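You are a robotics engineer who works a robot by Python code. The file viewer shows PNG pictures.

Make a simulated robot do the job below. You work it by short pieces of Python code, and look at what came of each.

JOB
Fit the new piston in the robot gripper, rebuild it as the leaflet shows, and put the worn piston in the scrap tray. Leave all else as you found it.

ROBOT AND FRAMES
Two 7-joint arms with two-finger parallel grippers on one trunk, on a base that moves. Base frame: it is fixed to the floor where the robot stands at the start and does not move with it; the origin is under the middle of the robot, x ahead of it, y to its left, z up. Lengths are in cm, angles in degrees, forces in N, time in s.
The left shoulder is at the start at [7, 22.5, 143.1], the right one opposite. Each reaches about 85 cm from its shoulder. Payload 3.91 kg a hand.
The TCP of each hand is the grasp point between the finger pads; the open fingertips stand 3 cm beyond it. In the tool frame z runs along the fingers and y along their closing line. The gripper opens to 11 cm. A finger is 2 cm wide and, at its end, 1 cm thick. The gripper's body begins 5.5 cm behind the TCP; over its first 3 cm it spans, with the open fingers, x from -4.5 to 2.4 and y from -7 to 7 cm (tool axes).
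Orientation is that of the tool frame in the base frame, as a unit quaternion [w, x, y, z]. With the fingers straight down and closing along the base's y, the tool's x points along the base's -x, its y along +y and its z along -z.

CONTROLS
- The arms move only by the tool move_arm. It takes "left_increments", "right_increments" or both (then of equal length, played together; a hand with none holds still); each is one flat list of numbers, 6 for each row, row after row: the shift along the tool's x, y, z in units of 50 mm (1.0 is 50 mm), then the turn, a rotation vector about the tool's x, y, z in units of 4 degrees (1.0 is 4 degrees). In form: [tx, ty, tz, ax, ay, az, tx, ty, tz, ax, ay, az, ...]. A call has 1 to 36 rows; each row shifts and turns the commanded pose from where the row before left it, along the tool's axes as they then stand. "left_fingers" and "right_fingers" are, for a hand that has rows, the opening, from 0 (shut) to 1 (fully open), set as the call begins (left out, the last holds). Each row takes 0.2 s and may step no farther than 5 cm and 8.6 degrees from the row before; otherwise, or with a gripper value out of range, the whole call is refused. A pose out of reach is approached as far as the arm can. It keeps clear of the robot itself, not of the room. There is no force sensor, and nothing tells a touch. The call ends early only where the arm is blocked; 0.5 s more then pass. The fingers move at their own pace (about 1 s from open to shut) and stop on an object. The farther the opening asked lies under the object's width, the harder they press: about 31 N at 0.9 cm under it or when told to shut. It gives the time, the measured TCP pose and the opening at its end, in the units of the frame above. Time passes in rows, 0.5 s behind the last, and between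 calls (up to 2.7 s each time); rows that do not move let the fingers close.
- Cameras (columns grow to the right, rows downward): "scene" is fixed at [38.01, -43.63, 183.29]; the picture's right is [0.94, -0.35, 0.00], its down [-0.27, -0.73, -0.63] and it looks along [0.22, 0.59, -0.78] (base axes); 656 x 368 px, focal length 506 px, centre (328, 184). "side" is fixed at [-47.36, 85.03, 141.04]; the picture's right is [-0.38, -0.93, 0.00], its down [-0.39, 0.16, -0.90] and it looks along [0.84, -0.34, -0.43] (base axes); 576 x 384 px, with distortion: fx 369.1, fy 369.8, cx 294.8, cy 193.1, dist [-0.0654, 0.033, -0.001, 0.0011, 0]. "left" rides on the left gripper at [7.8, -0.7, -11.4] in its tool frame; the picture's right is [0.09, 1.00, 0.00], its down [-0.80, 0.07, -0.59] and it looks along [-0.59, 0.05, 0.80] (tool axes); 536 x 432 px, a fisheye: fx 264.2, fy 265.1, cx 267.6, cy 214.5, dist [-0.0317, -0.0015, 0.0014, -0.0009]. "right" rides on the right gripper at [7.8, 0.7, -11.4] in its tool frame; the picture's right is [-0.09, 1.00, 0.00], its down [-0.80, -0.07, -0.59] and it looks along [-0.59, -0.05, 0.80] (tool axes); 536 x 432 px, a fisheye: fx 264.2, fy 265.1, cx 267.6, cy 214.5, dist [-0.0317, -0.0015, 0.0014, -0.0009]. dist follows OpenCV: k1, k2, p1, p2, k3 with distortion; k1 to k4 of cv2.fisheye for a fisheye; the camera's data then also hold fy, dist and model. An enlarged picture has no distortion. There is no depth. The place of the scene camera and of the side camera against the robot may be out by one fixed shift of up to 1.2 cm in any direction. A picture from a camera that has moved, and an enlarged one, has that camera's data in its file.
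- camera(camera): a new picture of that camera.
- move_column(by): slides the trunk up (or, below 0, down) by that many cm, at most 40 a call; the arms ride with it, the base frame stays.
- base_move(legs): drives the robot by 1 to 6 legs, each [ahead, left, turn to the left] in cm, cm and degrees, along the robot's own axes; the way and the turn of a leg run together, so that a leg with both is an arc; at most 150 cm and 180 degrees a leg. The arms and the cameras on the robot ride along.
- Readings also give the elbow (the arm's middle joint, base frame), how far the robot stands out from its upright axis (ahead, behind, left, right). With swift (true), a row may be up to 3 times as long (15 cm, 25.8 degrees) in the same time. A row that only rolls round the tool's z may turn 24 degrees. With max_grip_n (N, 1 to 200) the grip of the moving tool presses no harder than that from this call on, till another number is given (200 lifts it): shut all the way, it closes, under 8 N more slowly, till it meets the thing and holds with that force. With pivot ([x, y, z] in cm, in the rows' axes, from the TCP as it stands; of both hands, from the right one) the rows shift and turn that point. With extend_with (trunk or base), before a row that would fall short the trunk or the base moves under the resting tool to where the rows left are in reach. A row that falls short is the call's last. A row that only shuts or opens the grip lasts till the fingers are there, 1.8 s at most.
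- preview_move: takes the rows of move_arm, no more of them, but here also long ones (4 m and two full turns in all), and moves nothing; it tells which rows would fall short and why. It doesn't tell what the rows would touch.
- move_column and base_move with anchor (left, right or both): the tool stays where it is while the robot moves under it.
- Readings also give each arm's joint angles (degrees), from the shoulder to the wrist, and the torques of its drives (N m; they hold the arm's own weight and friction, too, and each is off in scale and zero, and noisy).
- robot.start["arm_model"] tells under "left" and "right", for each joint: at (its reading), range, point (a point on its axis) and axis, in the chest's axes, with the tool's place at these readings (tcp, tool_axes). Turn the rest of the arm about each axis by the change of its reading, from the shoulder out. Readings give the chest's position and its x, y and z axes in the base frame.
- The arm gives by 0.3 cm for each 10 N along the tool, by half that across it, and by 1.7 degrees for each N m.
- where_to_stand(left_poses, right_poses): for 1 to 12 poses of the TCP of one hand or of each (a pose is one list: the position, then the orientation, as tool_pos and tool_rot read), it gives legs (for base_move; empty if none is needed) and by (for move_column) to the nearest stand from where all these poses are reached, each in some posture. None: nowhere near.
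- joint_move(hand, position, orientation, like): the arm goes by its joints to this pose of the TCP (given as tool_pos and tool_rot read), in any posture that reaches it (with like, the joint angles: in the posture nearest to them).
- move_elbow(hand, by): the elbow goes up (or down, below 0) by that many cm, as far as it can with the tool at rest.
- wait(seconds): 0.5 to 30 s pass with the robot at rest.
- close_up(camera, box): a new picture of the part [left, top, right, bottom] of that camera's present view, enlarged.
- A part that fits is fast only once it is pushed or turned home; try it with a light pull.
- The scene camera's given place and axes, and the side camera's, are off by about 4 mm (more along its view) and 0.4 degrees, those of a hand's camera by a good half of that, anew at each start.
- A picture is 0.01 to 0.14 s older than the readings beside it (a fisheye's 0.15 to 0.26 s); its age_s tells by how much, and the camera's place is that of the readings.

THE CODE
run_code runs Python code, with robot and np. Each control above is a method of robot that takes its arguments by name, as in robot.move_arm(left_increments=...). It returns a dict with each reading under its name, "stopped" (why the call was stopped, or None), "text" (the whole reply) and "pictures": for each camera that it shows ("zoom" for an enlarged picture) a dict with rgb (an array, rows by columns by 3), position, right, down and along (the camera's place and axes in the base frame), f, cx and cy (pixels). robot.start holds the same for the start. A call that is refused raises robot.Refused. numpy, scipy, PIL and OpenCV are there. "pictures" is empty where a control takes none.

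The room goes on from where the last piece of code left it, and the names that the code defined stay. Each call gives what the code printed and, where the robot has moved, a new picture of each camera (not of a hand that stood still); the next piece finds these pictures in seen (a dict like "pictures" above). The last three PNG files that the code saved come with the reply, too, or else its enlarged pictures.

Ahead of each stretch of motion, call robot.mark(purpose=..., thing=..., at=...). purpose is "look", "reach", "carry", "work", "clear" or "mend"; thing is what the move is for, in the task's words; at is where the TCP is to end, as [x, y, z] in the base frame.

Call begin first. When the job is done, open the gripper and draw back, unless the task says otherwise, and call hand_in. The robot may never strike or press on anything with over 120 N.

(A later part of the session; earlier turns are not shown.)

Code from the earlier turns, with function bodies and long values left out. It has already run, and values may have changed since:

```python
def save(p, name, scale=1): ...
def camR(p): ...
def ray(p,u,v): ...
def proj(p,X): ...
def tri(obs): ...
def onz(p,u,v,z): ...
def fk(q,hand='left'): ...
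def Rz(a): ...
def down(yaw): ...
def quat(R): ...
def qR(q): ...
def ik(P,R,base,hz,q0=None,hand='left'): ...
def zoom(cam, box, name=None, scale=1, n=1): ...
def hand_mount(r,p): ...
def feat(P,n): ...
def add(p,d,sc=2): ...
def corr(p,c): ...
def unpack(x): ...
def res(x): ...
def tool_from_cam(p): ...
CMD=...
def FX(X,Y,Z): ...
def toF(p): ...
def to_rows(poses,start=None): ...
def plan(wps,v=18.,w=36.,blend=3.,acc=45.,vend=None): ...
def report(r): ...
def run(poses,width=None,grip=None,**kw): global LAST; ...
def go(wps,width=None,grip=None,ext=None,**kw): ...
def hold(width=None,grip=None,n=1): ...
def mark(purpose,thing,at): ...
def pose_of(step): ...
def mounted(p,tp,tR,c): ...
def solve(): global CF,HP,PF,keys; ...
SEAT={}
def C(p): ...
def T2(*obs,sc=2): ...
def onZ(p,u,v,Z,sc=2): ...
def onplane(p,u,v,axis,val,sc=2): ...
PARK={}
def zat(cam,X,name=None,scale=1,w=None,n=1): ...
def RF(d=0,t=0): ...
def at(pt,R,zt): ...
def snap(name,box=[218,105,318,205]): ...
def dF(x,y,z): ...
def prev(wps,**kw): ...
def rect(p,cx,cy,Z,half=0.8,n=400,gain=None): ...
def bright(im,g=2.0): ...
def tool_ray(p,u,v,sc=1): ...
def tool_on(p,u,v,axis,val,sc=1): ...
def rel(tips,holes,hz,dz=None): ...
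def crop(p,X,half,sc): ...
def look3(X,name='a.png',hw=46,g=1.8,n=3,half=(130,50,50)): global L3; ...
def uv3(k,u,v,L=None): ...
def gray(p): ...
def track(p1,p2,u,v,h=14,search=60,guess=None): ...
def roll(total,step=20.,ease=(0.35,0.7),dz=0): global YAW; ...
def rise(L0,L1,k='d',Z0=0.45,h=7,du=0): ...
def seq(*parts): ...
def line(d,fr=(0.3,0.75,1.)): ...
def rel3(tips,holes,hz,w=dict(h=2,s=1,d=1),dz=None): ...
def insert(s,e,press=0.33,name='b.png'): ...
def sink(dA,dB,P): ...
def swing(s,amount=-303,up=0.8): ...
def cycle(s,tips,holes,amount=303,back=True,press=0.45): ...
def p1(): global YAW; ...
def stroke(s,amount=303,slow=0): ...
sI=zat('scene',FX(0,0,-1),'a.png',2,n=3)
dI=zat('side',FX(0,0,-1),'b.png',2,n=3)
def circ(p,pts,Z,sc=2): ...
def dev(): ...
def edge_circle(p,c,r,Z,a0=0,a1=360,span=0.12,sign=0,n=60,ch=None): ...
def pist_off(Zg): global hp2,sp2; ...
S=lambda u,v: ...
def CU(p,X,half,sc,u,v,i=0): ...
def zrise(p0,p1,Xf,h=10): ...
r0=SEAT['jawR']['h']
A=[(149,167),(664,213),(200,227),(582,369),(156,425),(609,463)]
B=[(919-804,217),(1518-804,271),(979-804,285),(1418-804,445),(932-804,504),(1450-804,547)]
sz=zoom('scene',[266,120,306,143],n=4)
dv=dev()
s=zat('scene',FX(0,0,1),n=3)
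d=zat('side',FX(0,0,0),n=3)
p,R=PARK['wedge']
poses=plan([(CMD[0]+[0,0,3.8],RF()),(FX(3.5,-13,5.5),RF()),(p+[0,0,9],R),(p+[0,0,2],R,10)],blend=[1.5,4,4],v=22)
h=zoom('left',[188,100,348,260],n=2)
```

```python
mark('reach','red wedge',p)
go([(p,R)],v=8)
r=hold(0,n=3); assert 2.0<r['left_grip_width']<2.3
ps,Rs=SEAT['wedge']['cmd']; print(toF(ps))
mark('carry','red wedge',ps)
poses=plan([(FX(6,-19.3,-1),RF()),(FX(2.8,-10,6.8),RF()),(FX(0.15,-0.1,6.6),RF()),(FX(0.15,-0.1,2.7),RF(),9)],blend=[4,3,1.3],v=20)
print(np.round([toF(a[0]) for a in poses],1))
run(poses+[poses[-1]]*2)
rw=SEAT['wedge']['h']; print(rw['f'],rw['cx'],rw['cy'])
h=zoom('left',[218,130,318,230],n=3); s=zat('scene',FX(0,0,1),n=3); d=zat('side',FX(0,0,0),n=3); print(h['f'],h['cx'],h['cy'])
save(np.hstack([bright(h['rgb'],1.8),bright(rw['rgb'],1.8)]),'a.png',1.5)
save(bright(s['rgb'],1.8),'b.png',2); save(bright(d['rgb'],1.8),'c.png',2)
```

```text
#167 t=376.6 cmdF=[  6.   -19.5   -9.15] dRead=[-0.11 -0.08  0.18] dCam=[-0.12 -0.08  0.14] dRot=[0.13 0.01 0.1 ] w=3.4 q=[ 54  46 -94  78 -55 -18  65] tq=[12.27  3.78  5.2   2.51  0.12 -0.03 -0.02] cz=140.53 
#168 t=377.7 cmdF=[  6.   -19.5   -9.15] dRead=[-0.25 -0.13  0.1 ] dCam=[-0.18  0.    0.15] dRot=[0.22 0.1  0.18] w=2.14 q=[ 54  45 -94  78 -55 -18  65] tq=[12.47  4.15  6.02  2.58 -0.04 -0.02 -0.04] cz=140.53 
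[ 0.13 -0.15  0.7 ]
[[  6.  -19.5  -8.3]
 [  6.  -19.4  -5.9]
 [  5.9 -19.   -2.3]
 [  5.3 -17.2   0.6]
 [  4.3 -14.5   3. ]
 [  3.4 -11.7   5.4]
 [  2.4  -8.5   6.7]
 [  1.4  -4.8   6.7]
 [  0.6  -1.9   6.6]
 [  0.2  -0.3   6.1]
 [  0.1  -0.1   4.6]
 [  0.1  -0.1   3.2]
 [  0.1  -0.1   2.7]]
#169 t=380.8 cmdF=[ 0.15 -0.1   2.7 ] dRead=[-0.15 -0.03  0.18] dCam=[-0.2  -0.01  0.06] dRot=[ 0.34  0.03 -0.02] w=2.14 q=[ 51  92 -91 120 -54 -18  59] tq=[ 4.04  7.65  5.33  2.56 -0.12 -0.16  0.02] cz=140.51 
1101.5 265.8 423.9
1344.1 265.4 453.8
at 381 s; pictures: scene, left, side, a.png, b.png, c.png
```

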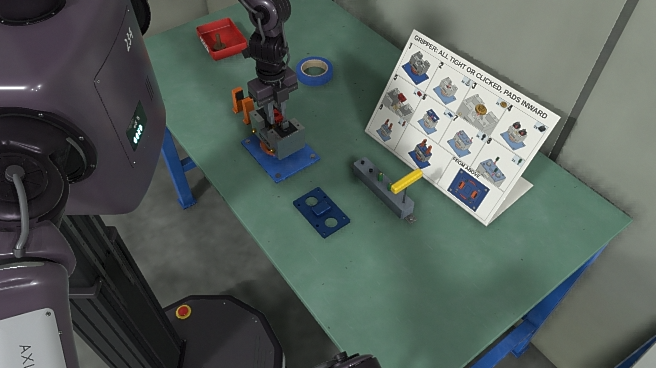

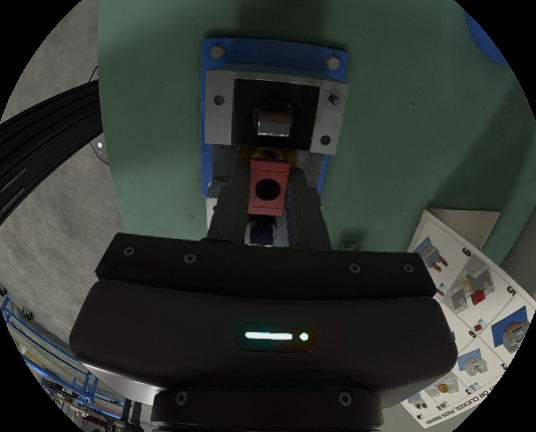

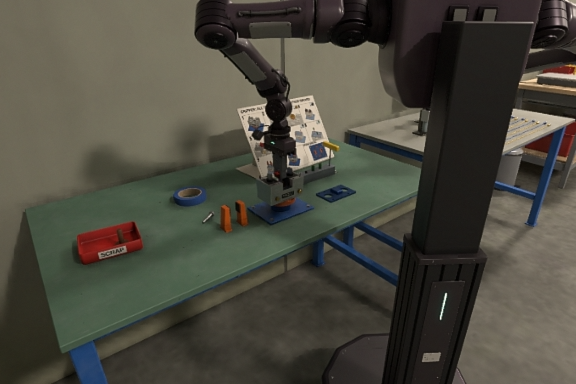

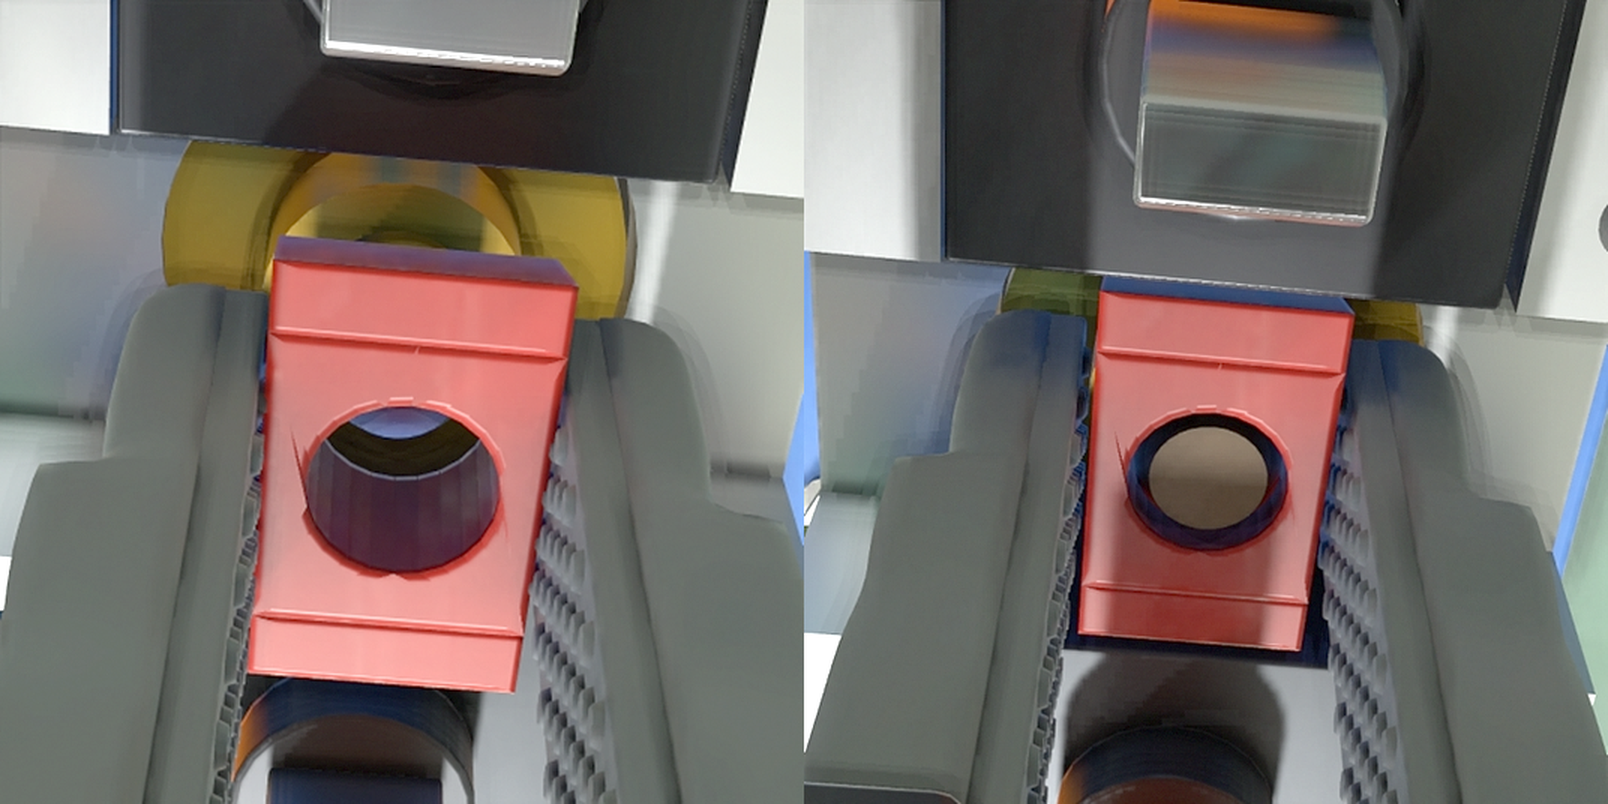

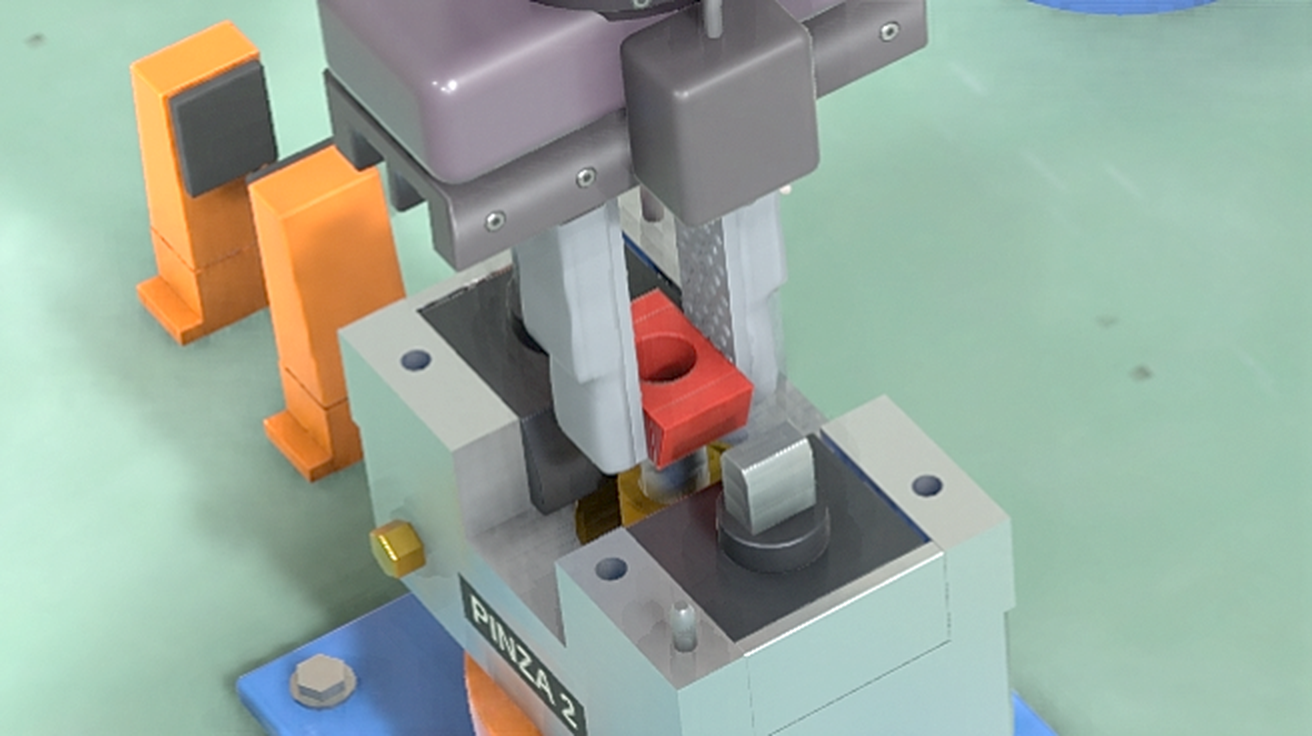

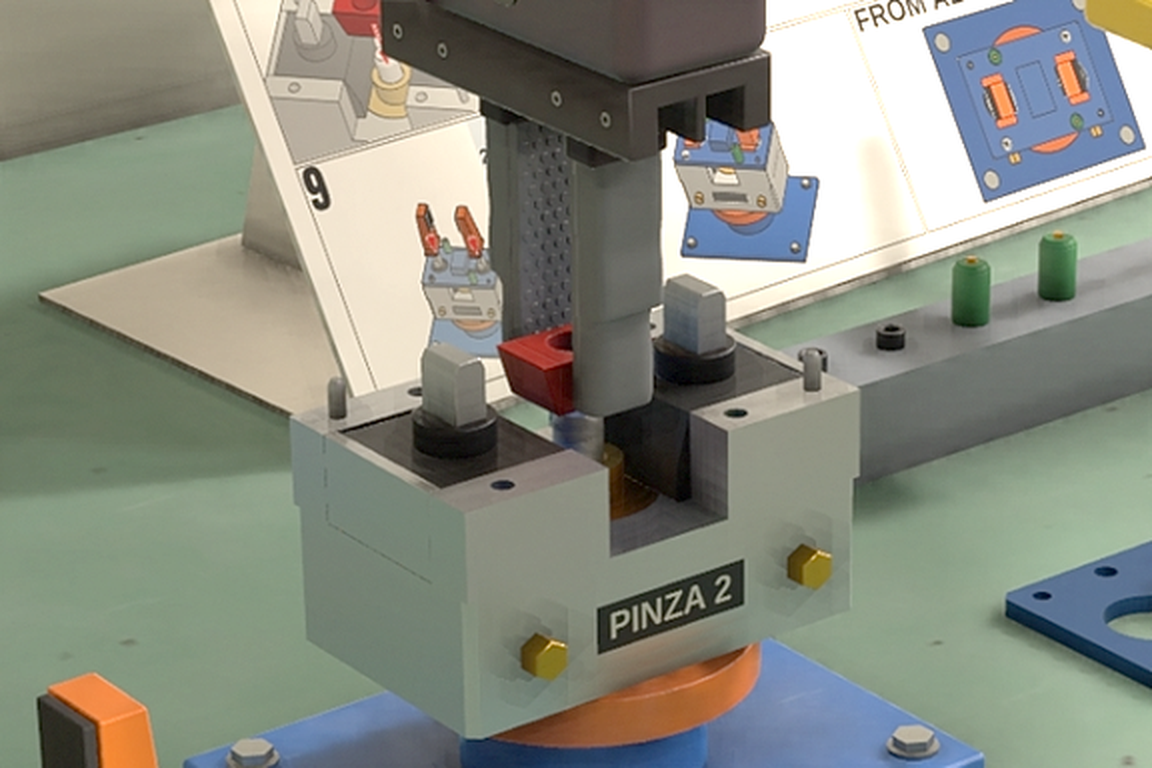

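```python
print('wall now',onZ(h,110,134,-0.65,1.5),onZ(h,731,192,-0.65,1.5),'ref',onZ(rw,942-804,259,-0.65,1.5),onZ(rw,1517-804,316,-0.65,1.5))
for Z in (1.2,1.35): print('hole now',circ(h,[(404,406),(307,490),(396,573),(499,492)],Z,1.5))
print('hole ref',circ(rw,[(1210-804,412),(1128-804,480),(1202-804,550),(1288-804,484)],-0.7,1.5),'rod ref',circ(rw,[(1210-804,426),(1148-804,478),(1205-804,529),(1268-804,480)],-0.85,1.5))
print('rod now (near edge of top)',onZ(h,399,438,-0.85,1.5))
print('scene+hand hole',T2((h,403*2/1.5,489*2/1.5),(s,662,357)))
print('corner',T2((h,272*2/1.5,260*2/1.5),(d,545,372)),T2((h,578*2/1.5,287*2/1.5),(s,659,289),(d,498,345)),T2((h,516*2/1.5,692*2/1.5),(s,753,385)))
sw=SEAT['wedge']; save(np.vstack([bright(sw['s']['rgb'],1.8)]),'a.png',2)
```

```text
wall now [-2.3   1.9  -0.65] [ 2.57  1.87 -0.65] ref [-2.29  2.01 -0.65] [ 2.63  1.94 -0.65]
hole now (array([0.15, 0.01]), 0.735, 0.004)
hole now (array([0.14, 0.1 ]), 0.726, 0.004)
hole ref (array([0.14, 0.01]), 0.739, 0.001) rod ref (array([ 0.15, -0.03]), 0.558, 0.001)
rod now (near edge of top) [ 0.17 -0.68 -0.85]
scene+hand hole (array([0.09, 0.04, 1.15]), [0.06, 0.06])
corner (array([-0.95,  1.72,  0.97]), [0.0, 0.0]) (array([1.16, 1.79, 1.13]), [0.08, 0.06, 0.05]) (array([ 1.17, -1.79,  1.15]), [0.09, 0.09])
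at 381 s; pictures: a.png
```

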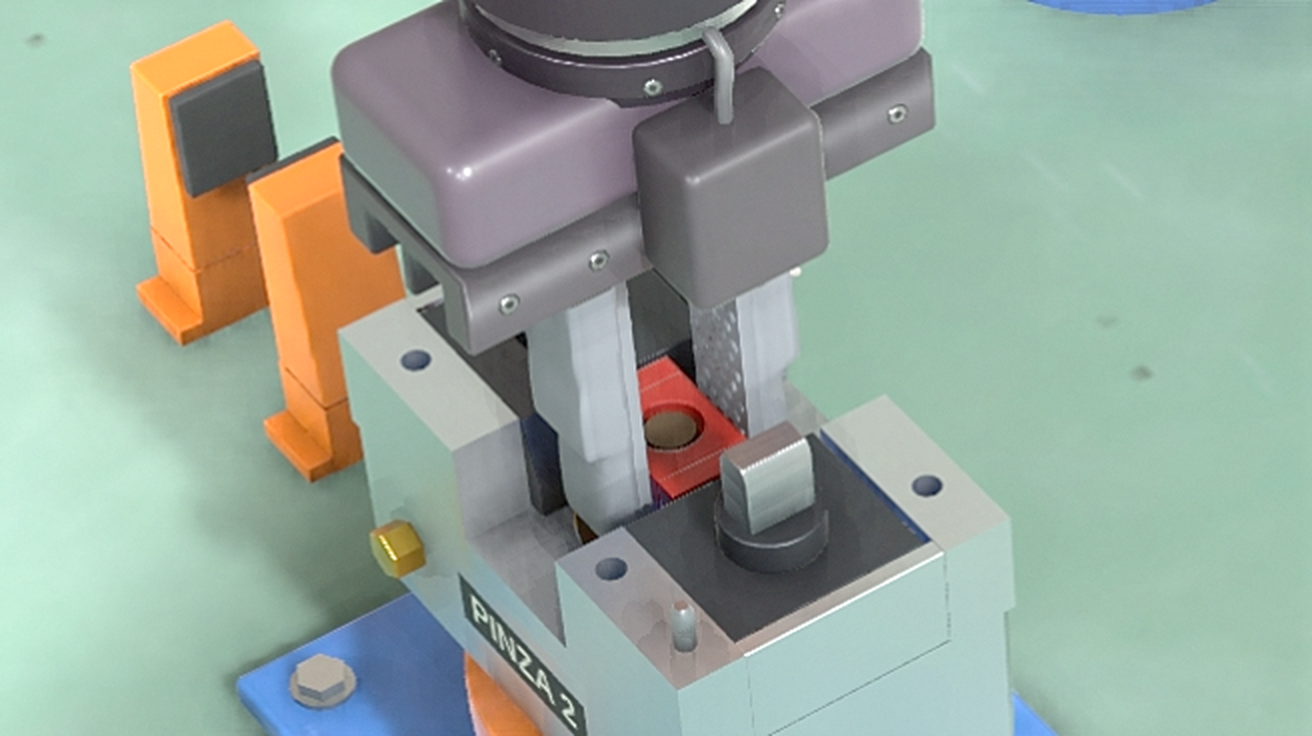

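```python
mark('carry','red wedge',FX(0.15,-0.2,0.6))
poses=[(FX(0.15,-0.19,2.6),RF()),(FX(0.15,-0.2,2.3),RF()),(FX(0.15,-0.2,2.0),RF()),(FX(0.15,-0.2,1.6),RF())]
run(poses); dv=dev(); print(dv)
assert dv[2]<0.35
poses=plan([(FX(0.15,-0.2,0.58),RF(),3)])
run(poses+[poses[-1]])
h=zoom('left',[208,120,328,240],n=3); s=zat('scene',FX(0,0,1),n=3); d=zat('side',FX(0,0,0),n=3); print(h['f'],h['cx'],h['cy'])
save(np.hstack([bright(h['rgb'],1.8),bright(rw['rgb'],1.8)]),'a.png',1.5)
save(np.vstack([bright(s['rgb'],1.8),bright(sw['s']['rgb'],1.8)]),'b.png',1.5)
```

```text
#170 t=382.0 cmdF=[ 0.15 -0.2   1.6 ] dRead=[-0.29  0.16  0.18] dCam=[-0.18  0.2   0.12] dRot=[0.18 0.05 0.09] w=2.14 q=[ 50  90 -92 118 -52 -18  58] tq=[ 3.77  8.39  4.85  2.83 -0.05 -0.13 -0.03] cz=140.51 
[-0.24  0.18  0.15]
#171 t=382.9 cmdF=[ 0.15 -0.2   0.58] dRead=[-0.19  0.09  0.47] dCam=[-0.27  0.04  0.36] dRot=[ 0.22 -0.01  0.06] w=2.14 q=[ 50  89 -92 117 -51 -18  58] tq=[3.2  6.45 4.13 2.24 0.1  0.09 0.08] cz=140.57 
1101.5 265.8 423.9
at 383 s; pictures: scene, left, side, a.png, b.png
```

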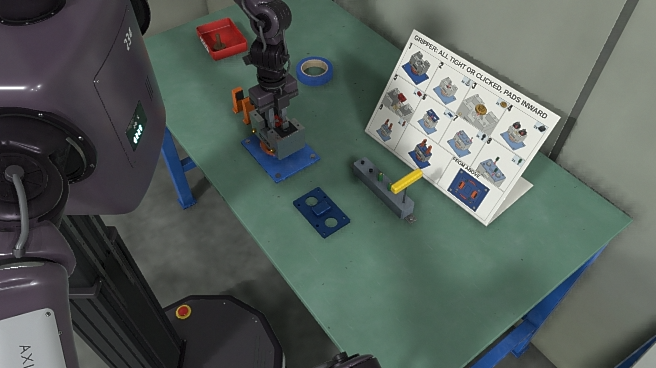

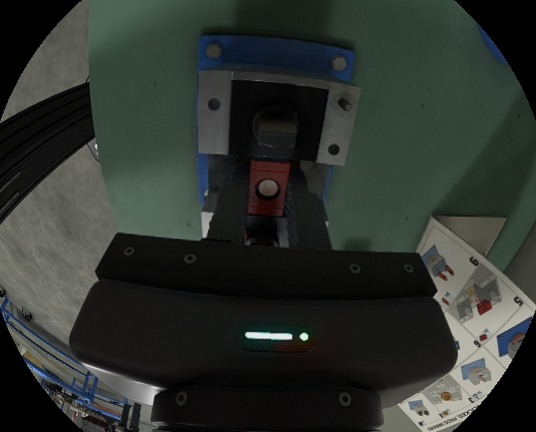

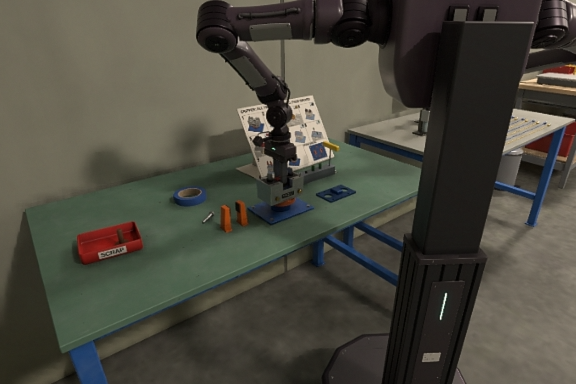

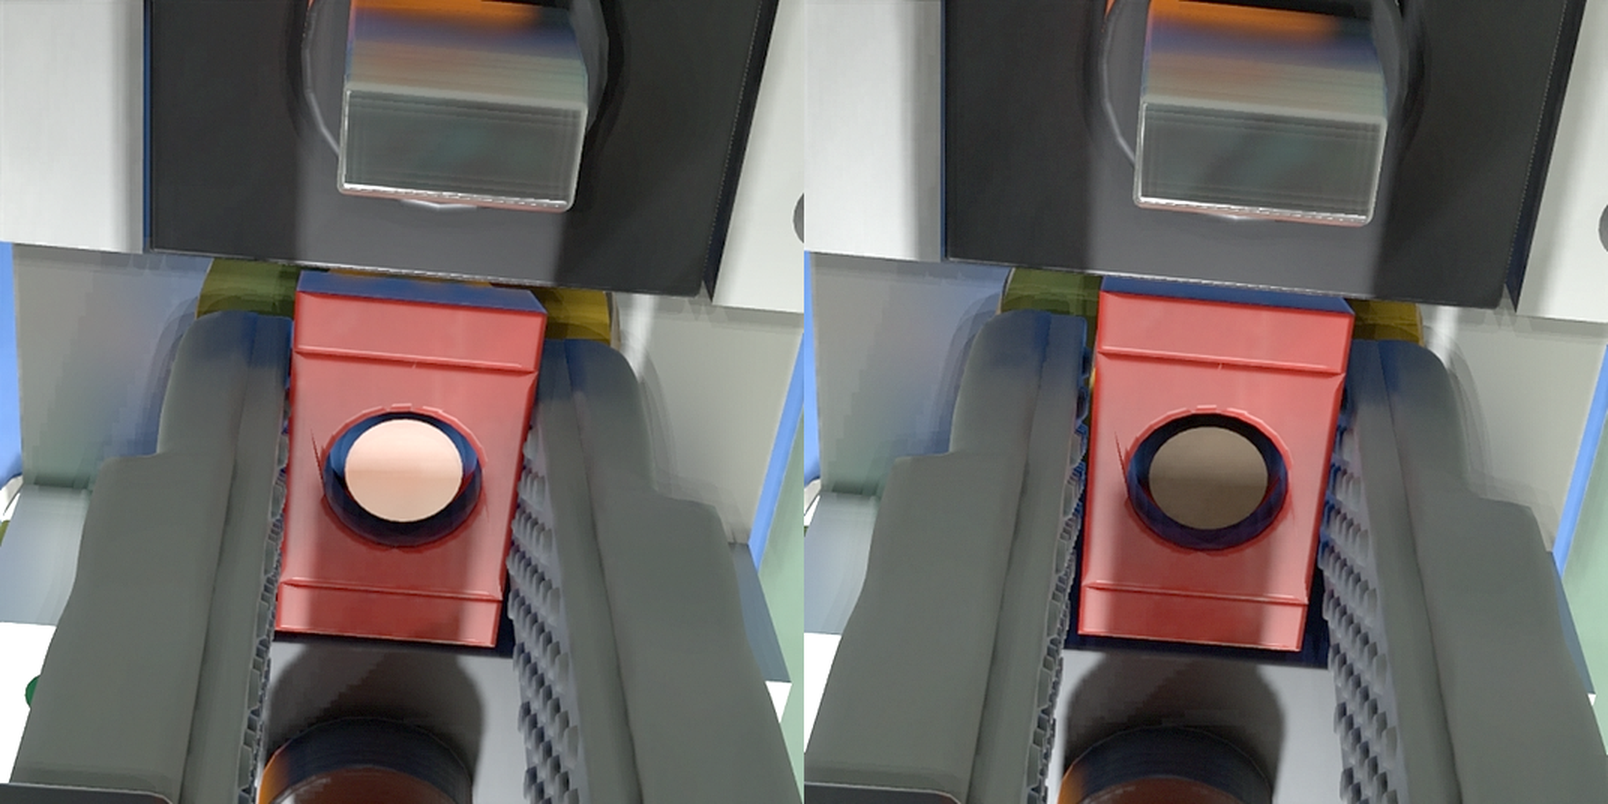

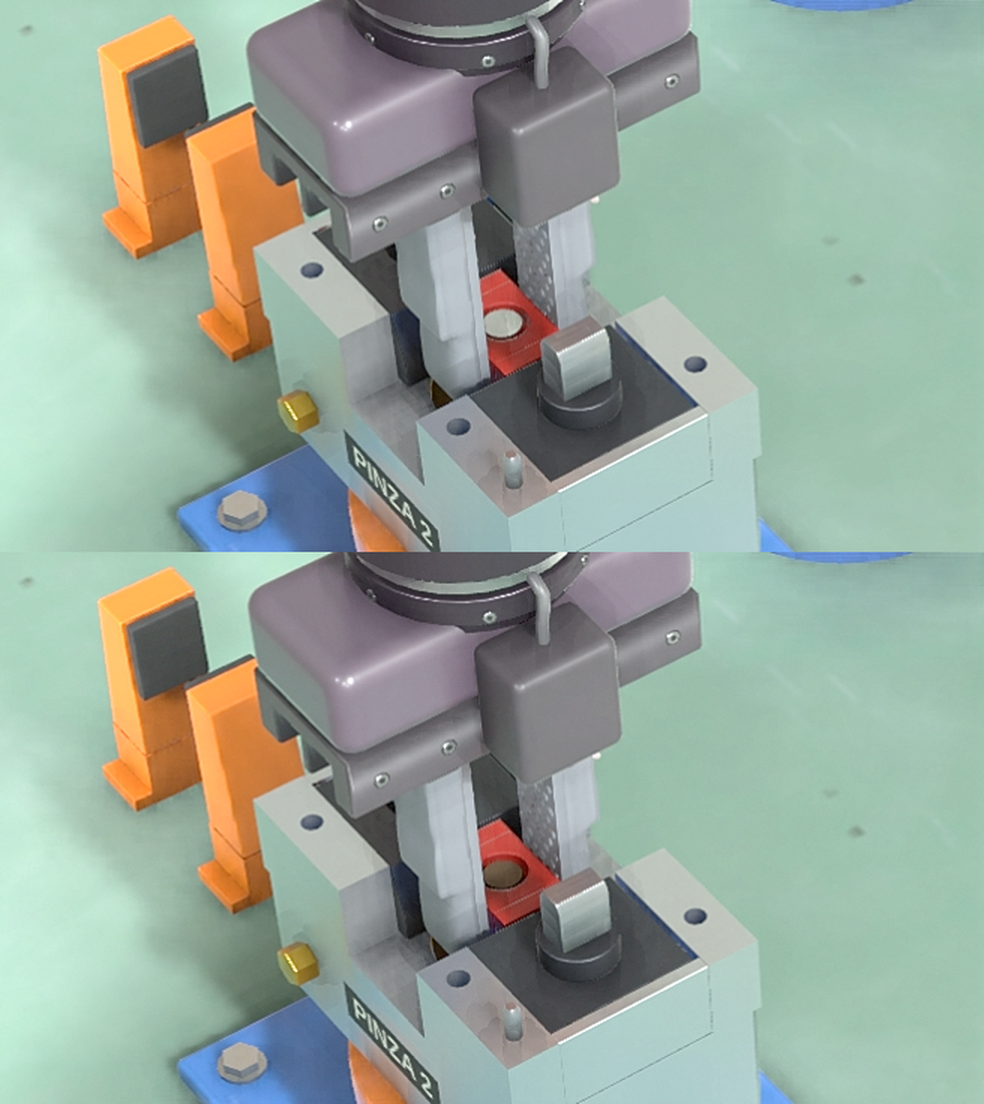

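```python
mark('clear','red wedge',CMD[0]+[0,0,5.5])
hold(3.4)
p,R=PARK['cover']; print(toF(p))
mark('reach','blue cover',p)
poses=plan([(CMD[0]+[0,0,6.2],RF()),(FX(-1.5,-13,5.8),RF()),(p+[0,0,9],R),(p+[0,0,2],R,10)],blend=[1.5,4,4],v=22)
print(np.round([toF(a[0]) for a in poses],1))
run(poses+[poses[-1]]*2,width=5.2)
h=zoom('left',[178,40,358,220],n=2); save(np.hstack([bright(h['rgb'],1.8),bright(SEAT['cover']['h2']['rgb'],1.8)]),'a.png',1.5)
s=zat('scene',FX(0,0,1),n=3); d=zat('side',FX(0,0,0),n=3)
print(sI['rgb'].shape,dI['rgb'].shape)
save(np.vstack([bright(s['rgb'],1.8),bright(sI['rgb'],1.8)]),'b.png',1.5); save(np.vstack([bright(d['rgb'],1.8),bright(dI['rgb'],1.8)]),'c.png',1.5)
sW,dW=s,d
```

```text
#172 t=384.1 cmdF=[ 0.15 -0.2   0.58] dRead=[-0.3  -0.04  0.08] dCam=[-0.26 -0.02  0.1 ] dRot=[0.26 0.22 0.  ] w=3.33 q=[ 49  89 -92 117 -51 -19  58] tq=[ 4.39  8.55  5.41  2.78 -0.06  0.04  0.04] cz=140.46 
[ -3.   -23.    -8.72]
[[  0.2  -0.2   1.4]
 [  0.2  -0.2   3.8]
 [  0.   -1.1   6.6]
 [ -0.5  -5.2   6.4]
 [ -1.   -9.3   6.1]
 [ -1.6 -13.2   5.3]
 [ -2.1 -16.9   3.6]
 [ -2.6 -20.1   1.9]
 [ -2.8 -21.9   0.3]
 [ -3.  -22.7  -1.2]
 [ -3.  -23.   -2.9]
 [ -3.  -23.   -4.8]
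 [ -3.  -23.   -6.2]
 [ -3.  -23.   -6.7]]
#173 t=387.4 cmdF=[ -3.   -23.    -6.72] dRead=[-0.32  0.06  0.24] dCam=[-0.14  0.    0.07] dRot=[ 0.23 -0.03  0.02] w=5.26 q=[ 54  43 -94  93 -60 -27  80] tq=[12.03  3.3   5.82  3.97  0.01 -0.14 -0.01] cz=140.66 
(368, 656, 3) (384, 576, 3)
at 387 s; pictures: scene, left, side, a.png, b.png, c.png
```

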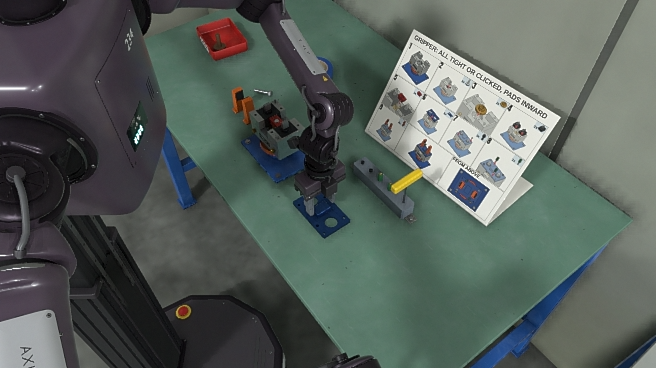

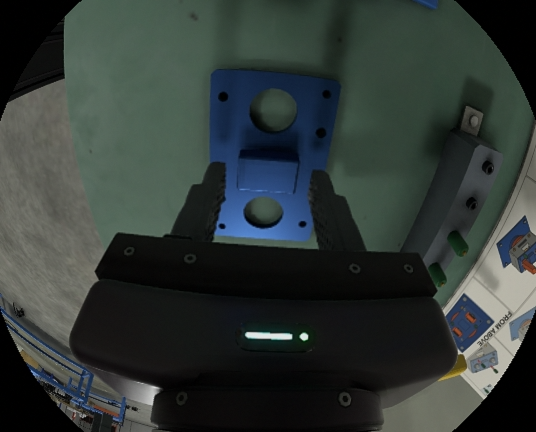

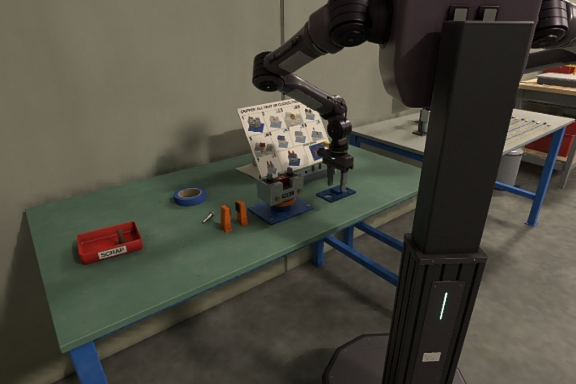

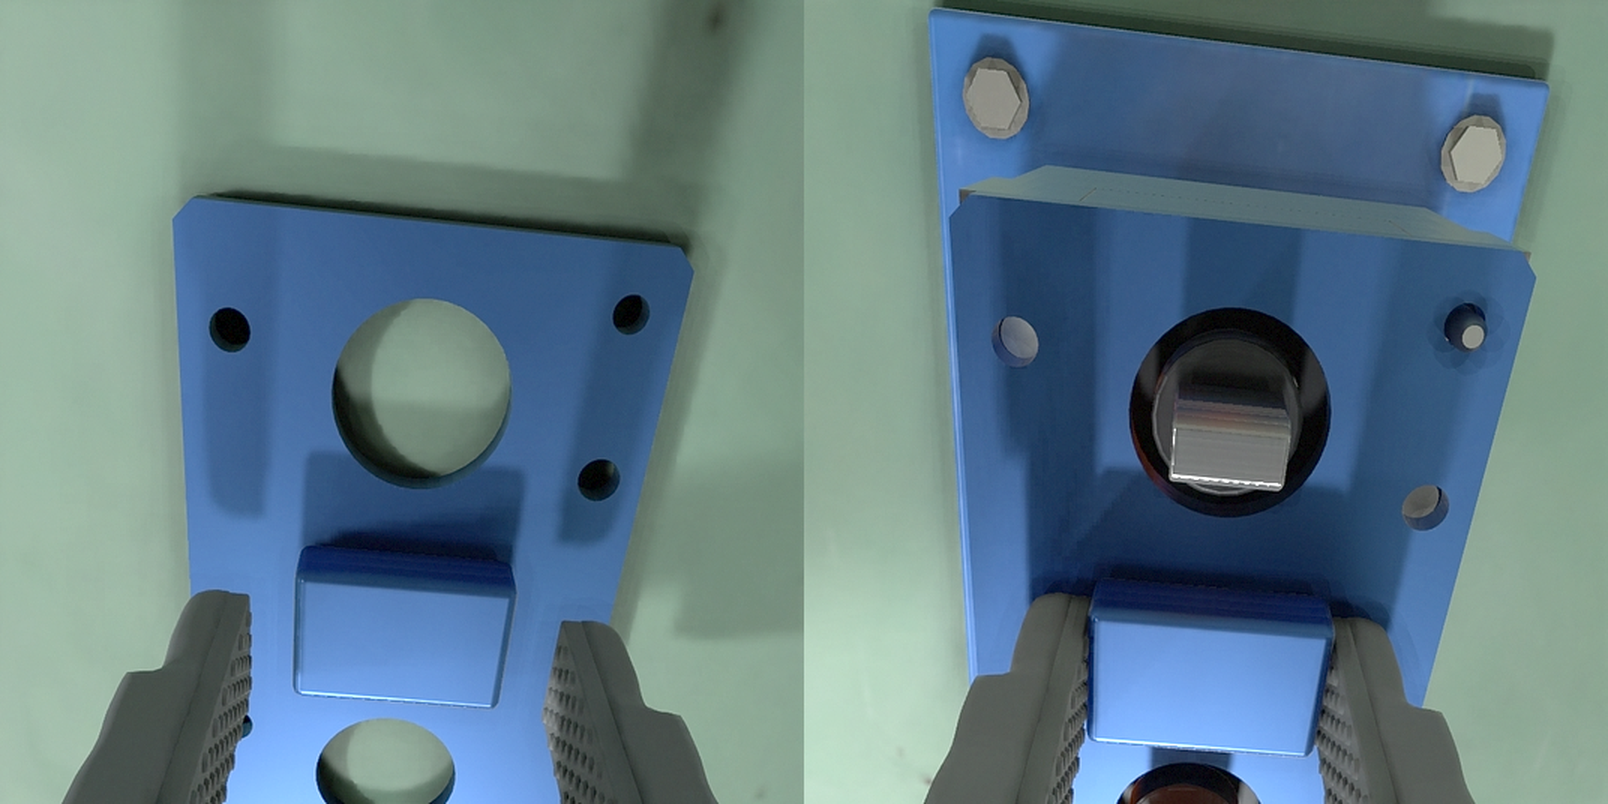

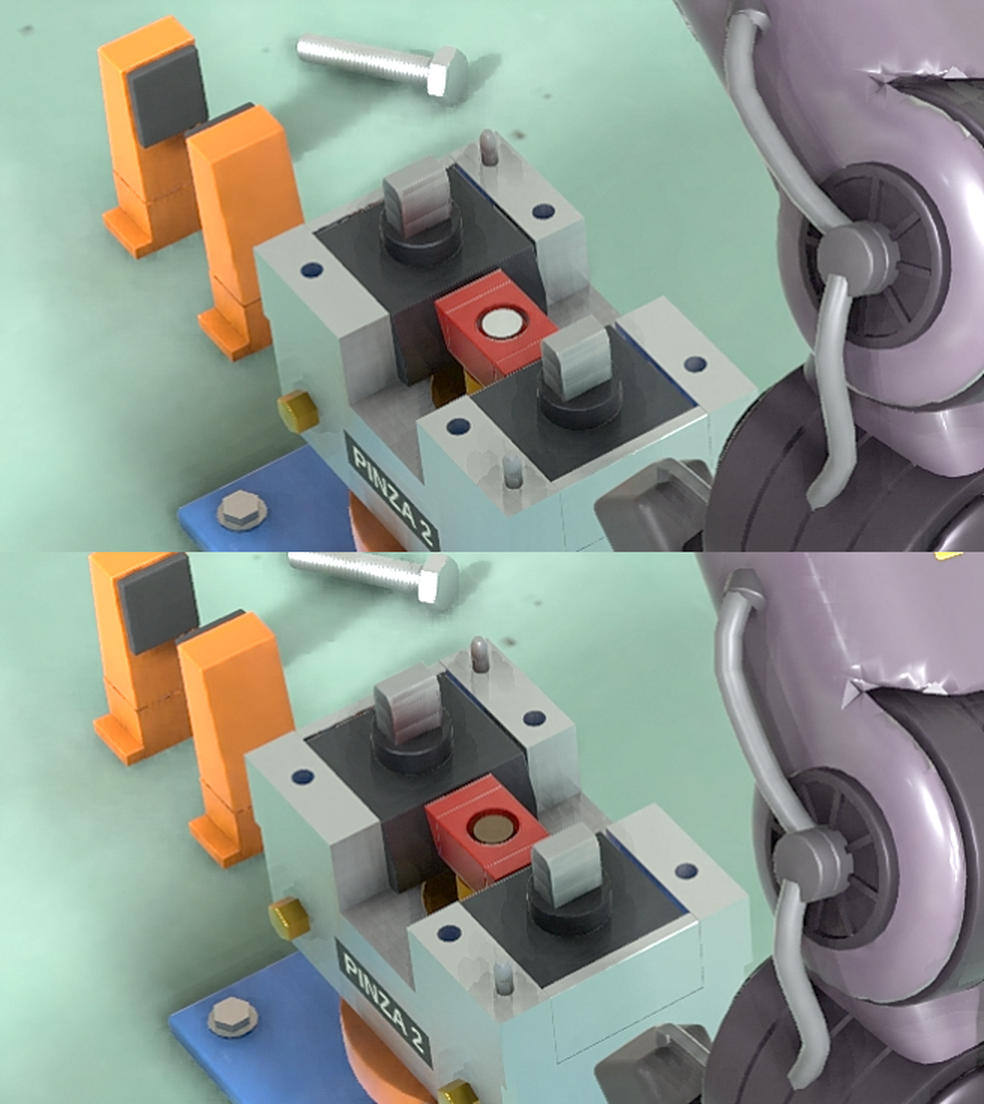

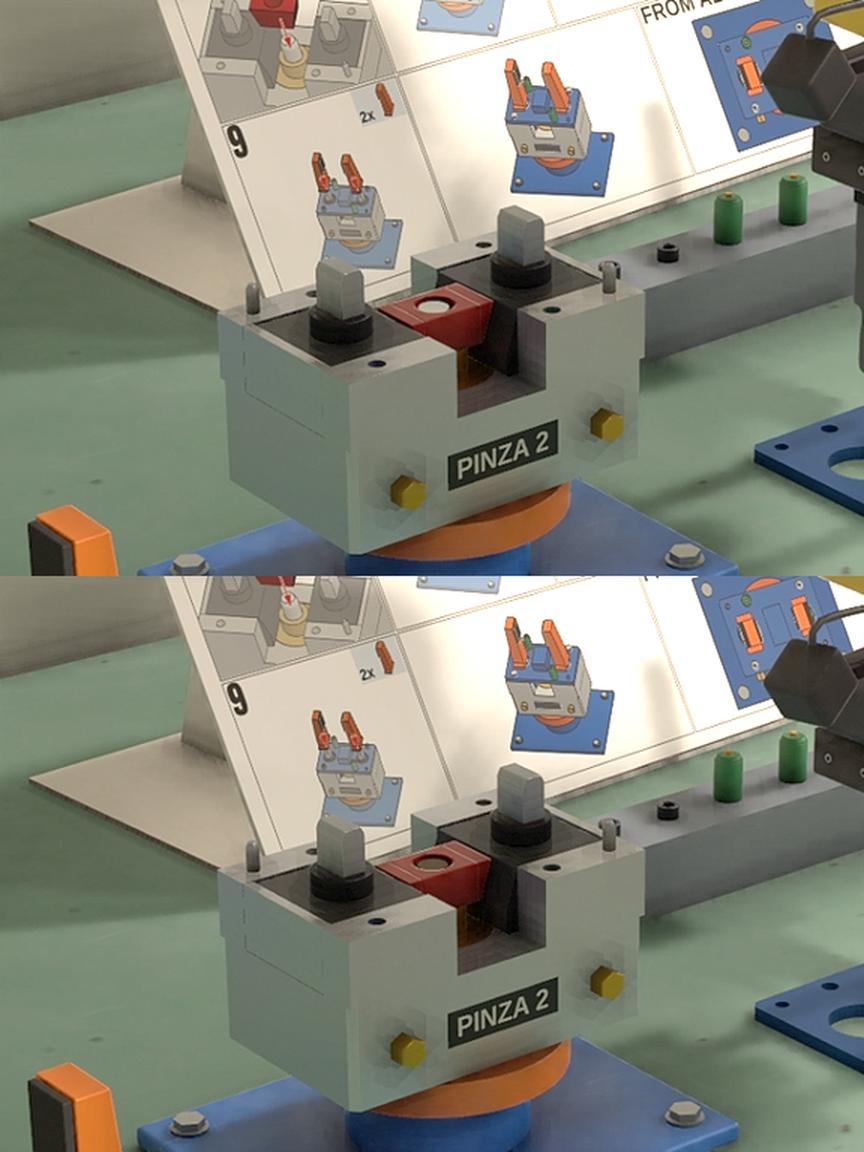

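```python
mark('reach','blue cover',p)
go([(p,R)],v=8)
r=hold(0,n=3); assert 3.7<r['left_grip_width']<4.1
ps,Rs=SEAT['cover']['cmd']; print(toF(ps))
mark('carry','blue cover',ps)
poses=plan([(FX(-3,-22.8,1),RF()),(FX(-1.8,-14.5,7.8),RF()),(FX(0.18,0.02,7.6),RF()),(FX(0.18,0.02,4.4),RF(),7)],blend=[4,3,1.2],v=20)
print(np.round([toF(a[0]) for a in poses],1))
run(poses+[poses[-1]]*2)
rc=SEAT['cover']['h2']
h=zoom('left',[178,40,358,220],n=3); s=zat('scene',FX(0,0,0),n=3); d=zat('side',FX(0,0,0),n=3); print(h['f'],rc['f'])
save(np.hstack([bright(h['rgb'],1.8),bright(rc['rgb'],1.8)]),'a.png',1.5)
save(bright(s['rgb'],1.8),'b.png',2); save(bright(d['rgb'],1.8),'c.png',2)
```

```text
#174 t=388.4 cmdF=[ -3.   -23.    -8.72] dRead=[-0.13  0.04  0.24] dCam=[-0.07 -0.03  0.2 ] dRot=[ 0.23 -0.    0.1 ] w=5.23 q=[ 52  42 -95  89 -58 -27  78] tq=[10.82  1.72  5.49  3.3   0.06 -0.06  0.09] cz=140.66 
#175 t=389.8 cmdF=[ -3.   -23.    -8.72] dRead=[-0.2  -0.13  0.22] dCam=[-0.12 -0.04  0.15] dRot=[0.25 0.01 0.14] w=3.96 q=[ 52  41 -95  89 -58 -27  78] tq=[10.53  3.7   5.26  3.45 -0.03 -0.13 -0.07] cz=140.66 
[0.18 0.06 2.95]
[[ -3.  -23.   -7.9]
 [ -3.  -22.9  -5.3]
 [ -3.  -22.7  -1.6]
 [ -2.8 -21.4   1.7]
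 [ -2.4 -18.7   4.3]
 [ -2.  -15.7   6.7]
 [ -1.5 -12.3   7.7]
 [ -1.   -8.4   7.7]
 [ -0.5  -4.7   7.7]
 [ -0.1  -1.8   7.6]
 [  0.1  -0.3   7.3]
 [  0.2   0.    6.2]
 [  0.2   0.    4.9]
 [  0.2   0.    4.4]]
#176 t=393.9 cmdF=[0.18 0.02 4.4 ] dRead=[-0.22 -0.02  0.22] dCam=[-0.16 -0.07  0.05] dRot=[-0.08 -0.15  0.06] w=3.96 q=[ 53  94 -90 122 -56 -17  60] tq=[ 4.07  7.12  5.81  2.83 -0.06 -0.18  0.  ] cz=140.52 
619.7 619.7
at 394 s; pictures: scene, left, side, a.png, b.png, c.png
```

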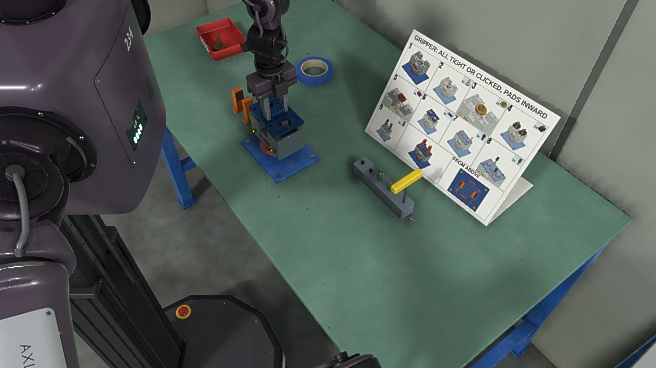

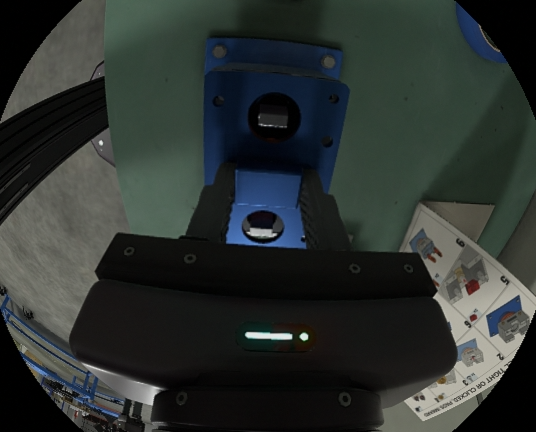

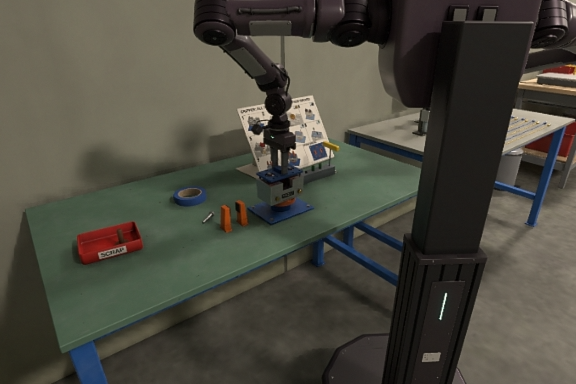

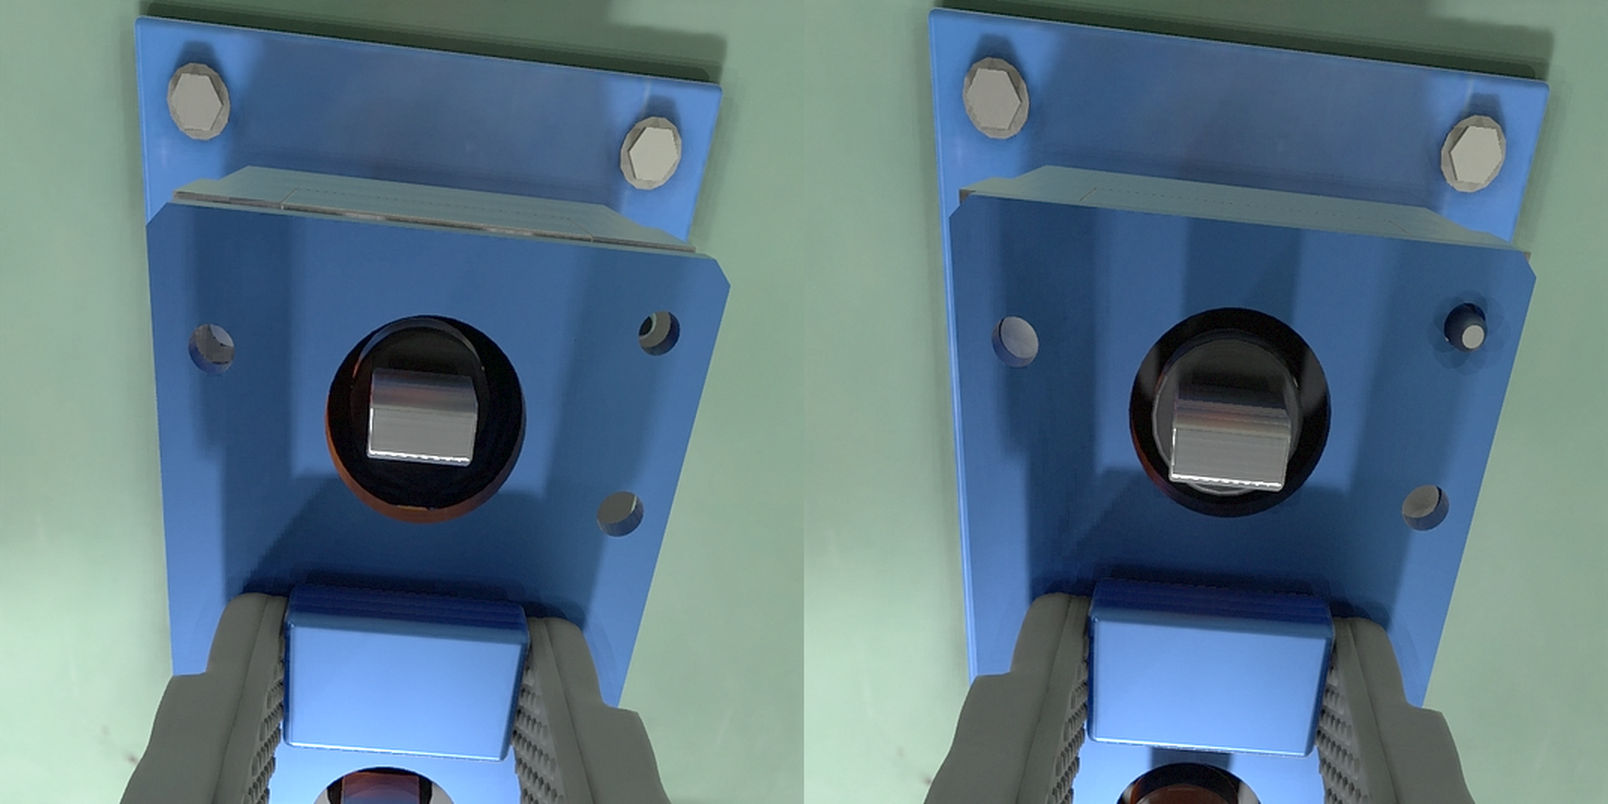

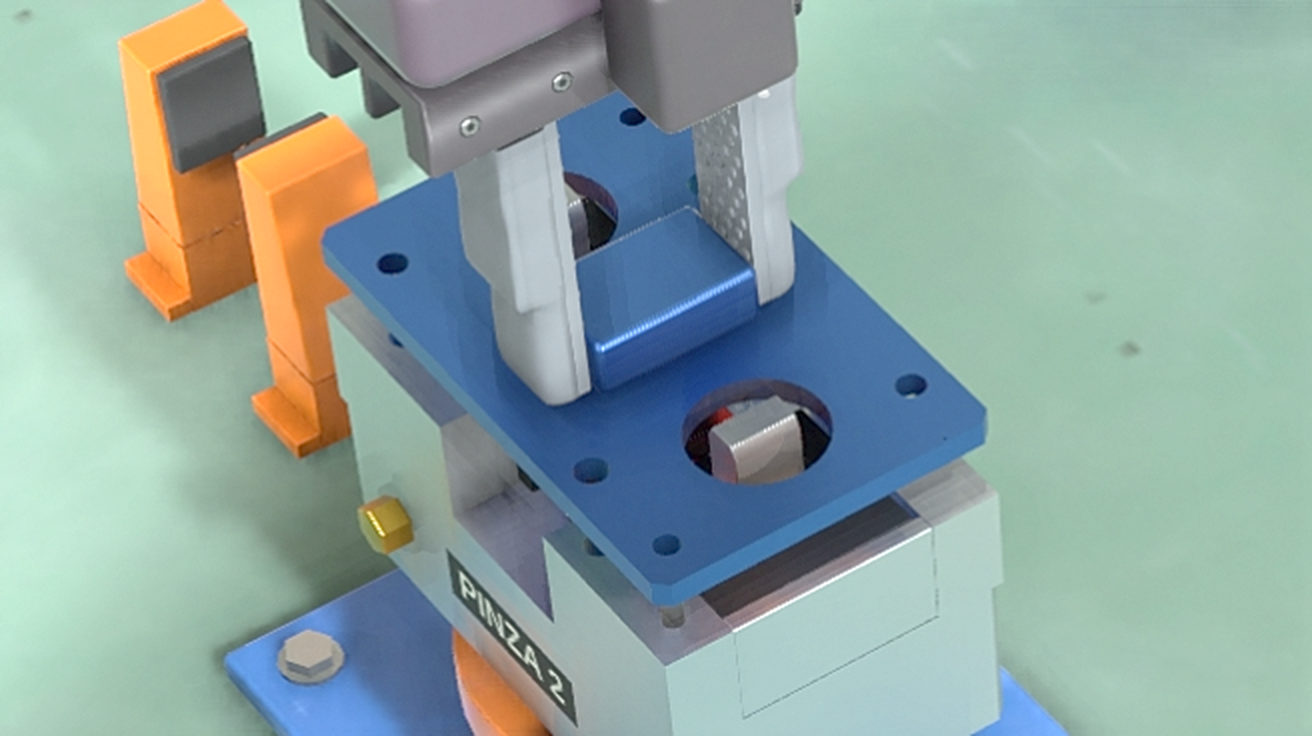

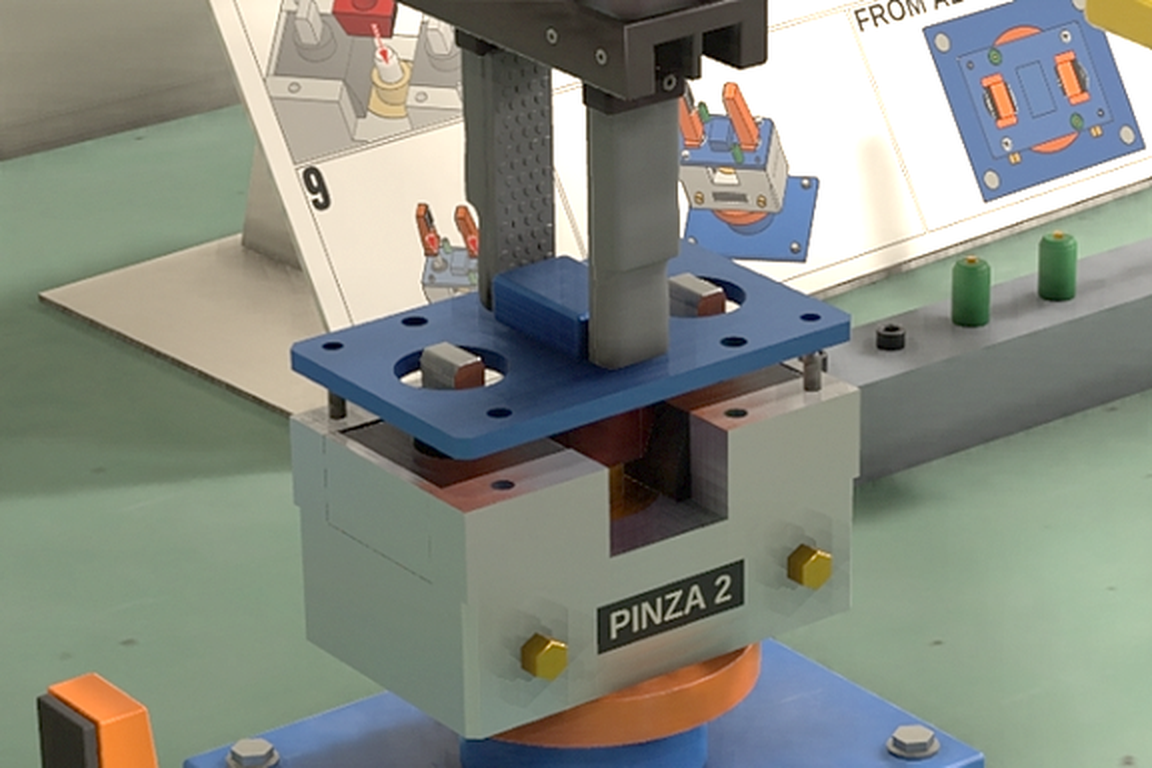

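```python
k=2/1.5
print('cover Cpin',T2((s,666,544),(d,811,317)),'Dpin',T2((s,632,117),(d,333,346)),'A',T2((s,392,263),(d,499,413)),'C',T2((s,591,470),(d,734,342)))
print('housing A',T2((sW,312*k,270*k),(dW,377*k,363*k)),'C',T2((sW,458*k,427*k),(dW,552*k,309*k)),'B',T2((sW,695*k,364*k),(dW,484*k,244*k)))
print('pins C',T2((sW,512*k,455*k),(dW,609*k,263*k)),'D',T2((sW,488*k,132*k),(dW,252*k,284*k)))
save(np.hstack([bright(crop(sW,FX(-3.27,-5.6,0.3),25,8),1.8),bright(crop(sW,FX(3.27,5.6,0.3),25,8),1.8),bright(crop(dW,FX(-3.27,-5.6,0.3),25,8),1.8),bright(crop(dW,FX(3.27,5.6,0.3),25,8),1.8)]),'a.png')
hz=zat('left',FX(3.3,5.6,0.8),w=46,n=3); save(bright(hz['rgb'],2.2),'b.png',1.5)
```

```text
cover Cpin (array([-3.23, -5.58,  1.44]), [0.01, 0.01]) Dpin (array([3.26, 5.65, 1.39]), [0.0, 0.0]) A (array([-3.24,  4.86,  1.39]), [0.0, 0.0]) C (array([-3.27, -2.87,  1.41]), [0.01, 0.01])
housing A (array([-3.26,  4.81, -0.64]), [0.01, 0.01]) C (array([-3.33, -2.91, -0.64]), [0.02, 0.02]) B (array([ 3.23, -4.83, -0.65]), [0.0, 0.0])
pins C (array([-3.25, -5.63,  0.42]), [0.01, 0.01]) D (array([3.29, 5.59, 0.43]), [0.01, 0.01])
at 394 s; pictures: a.png, b.png
```

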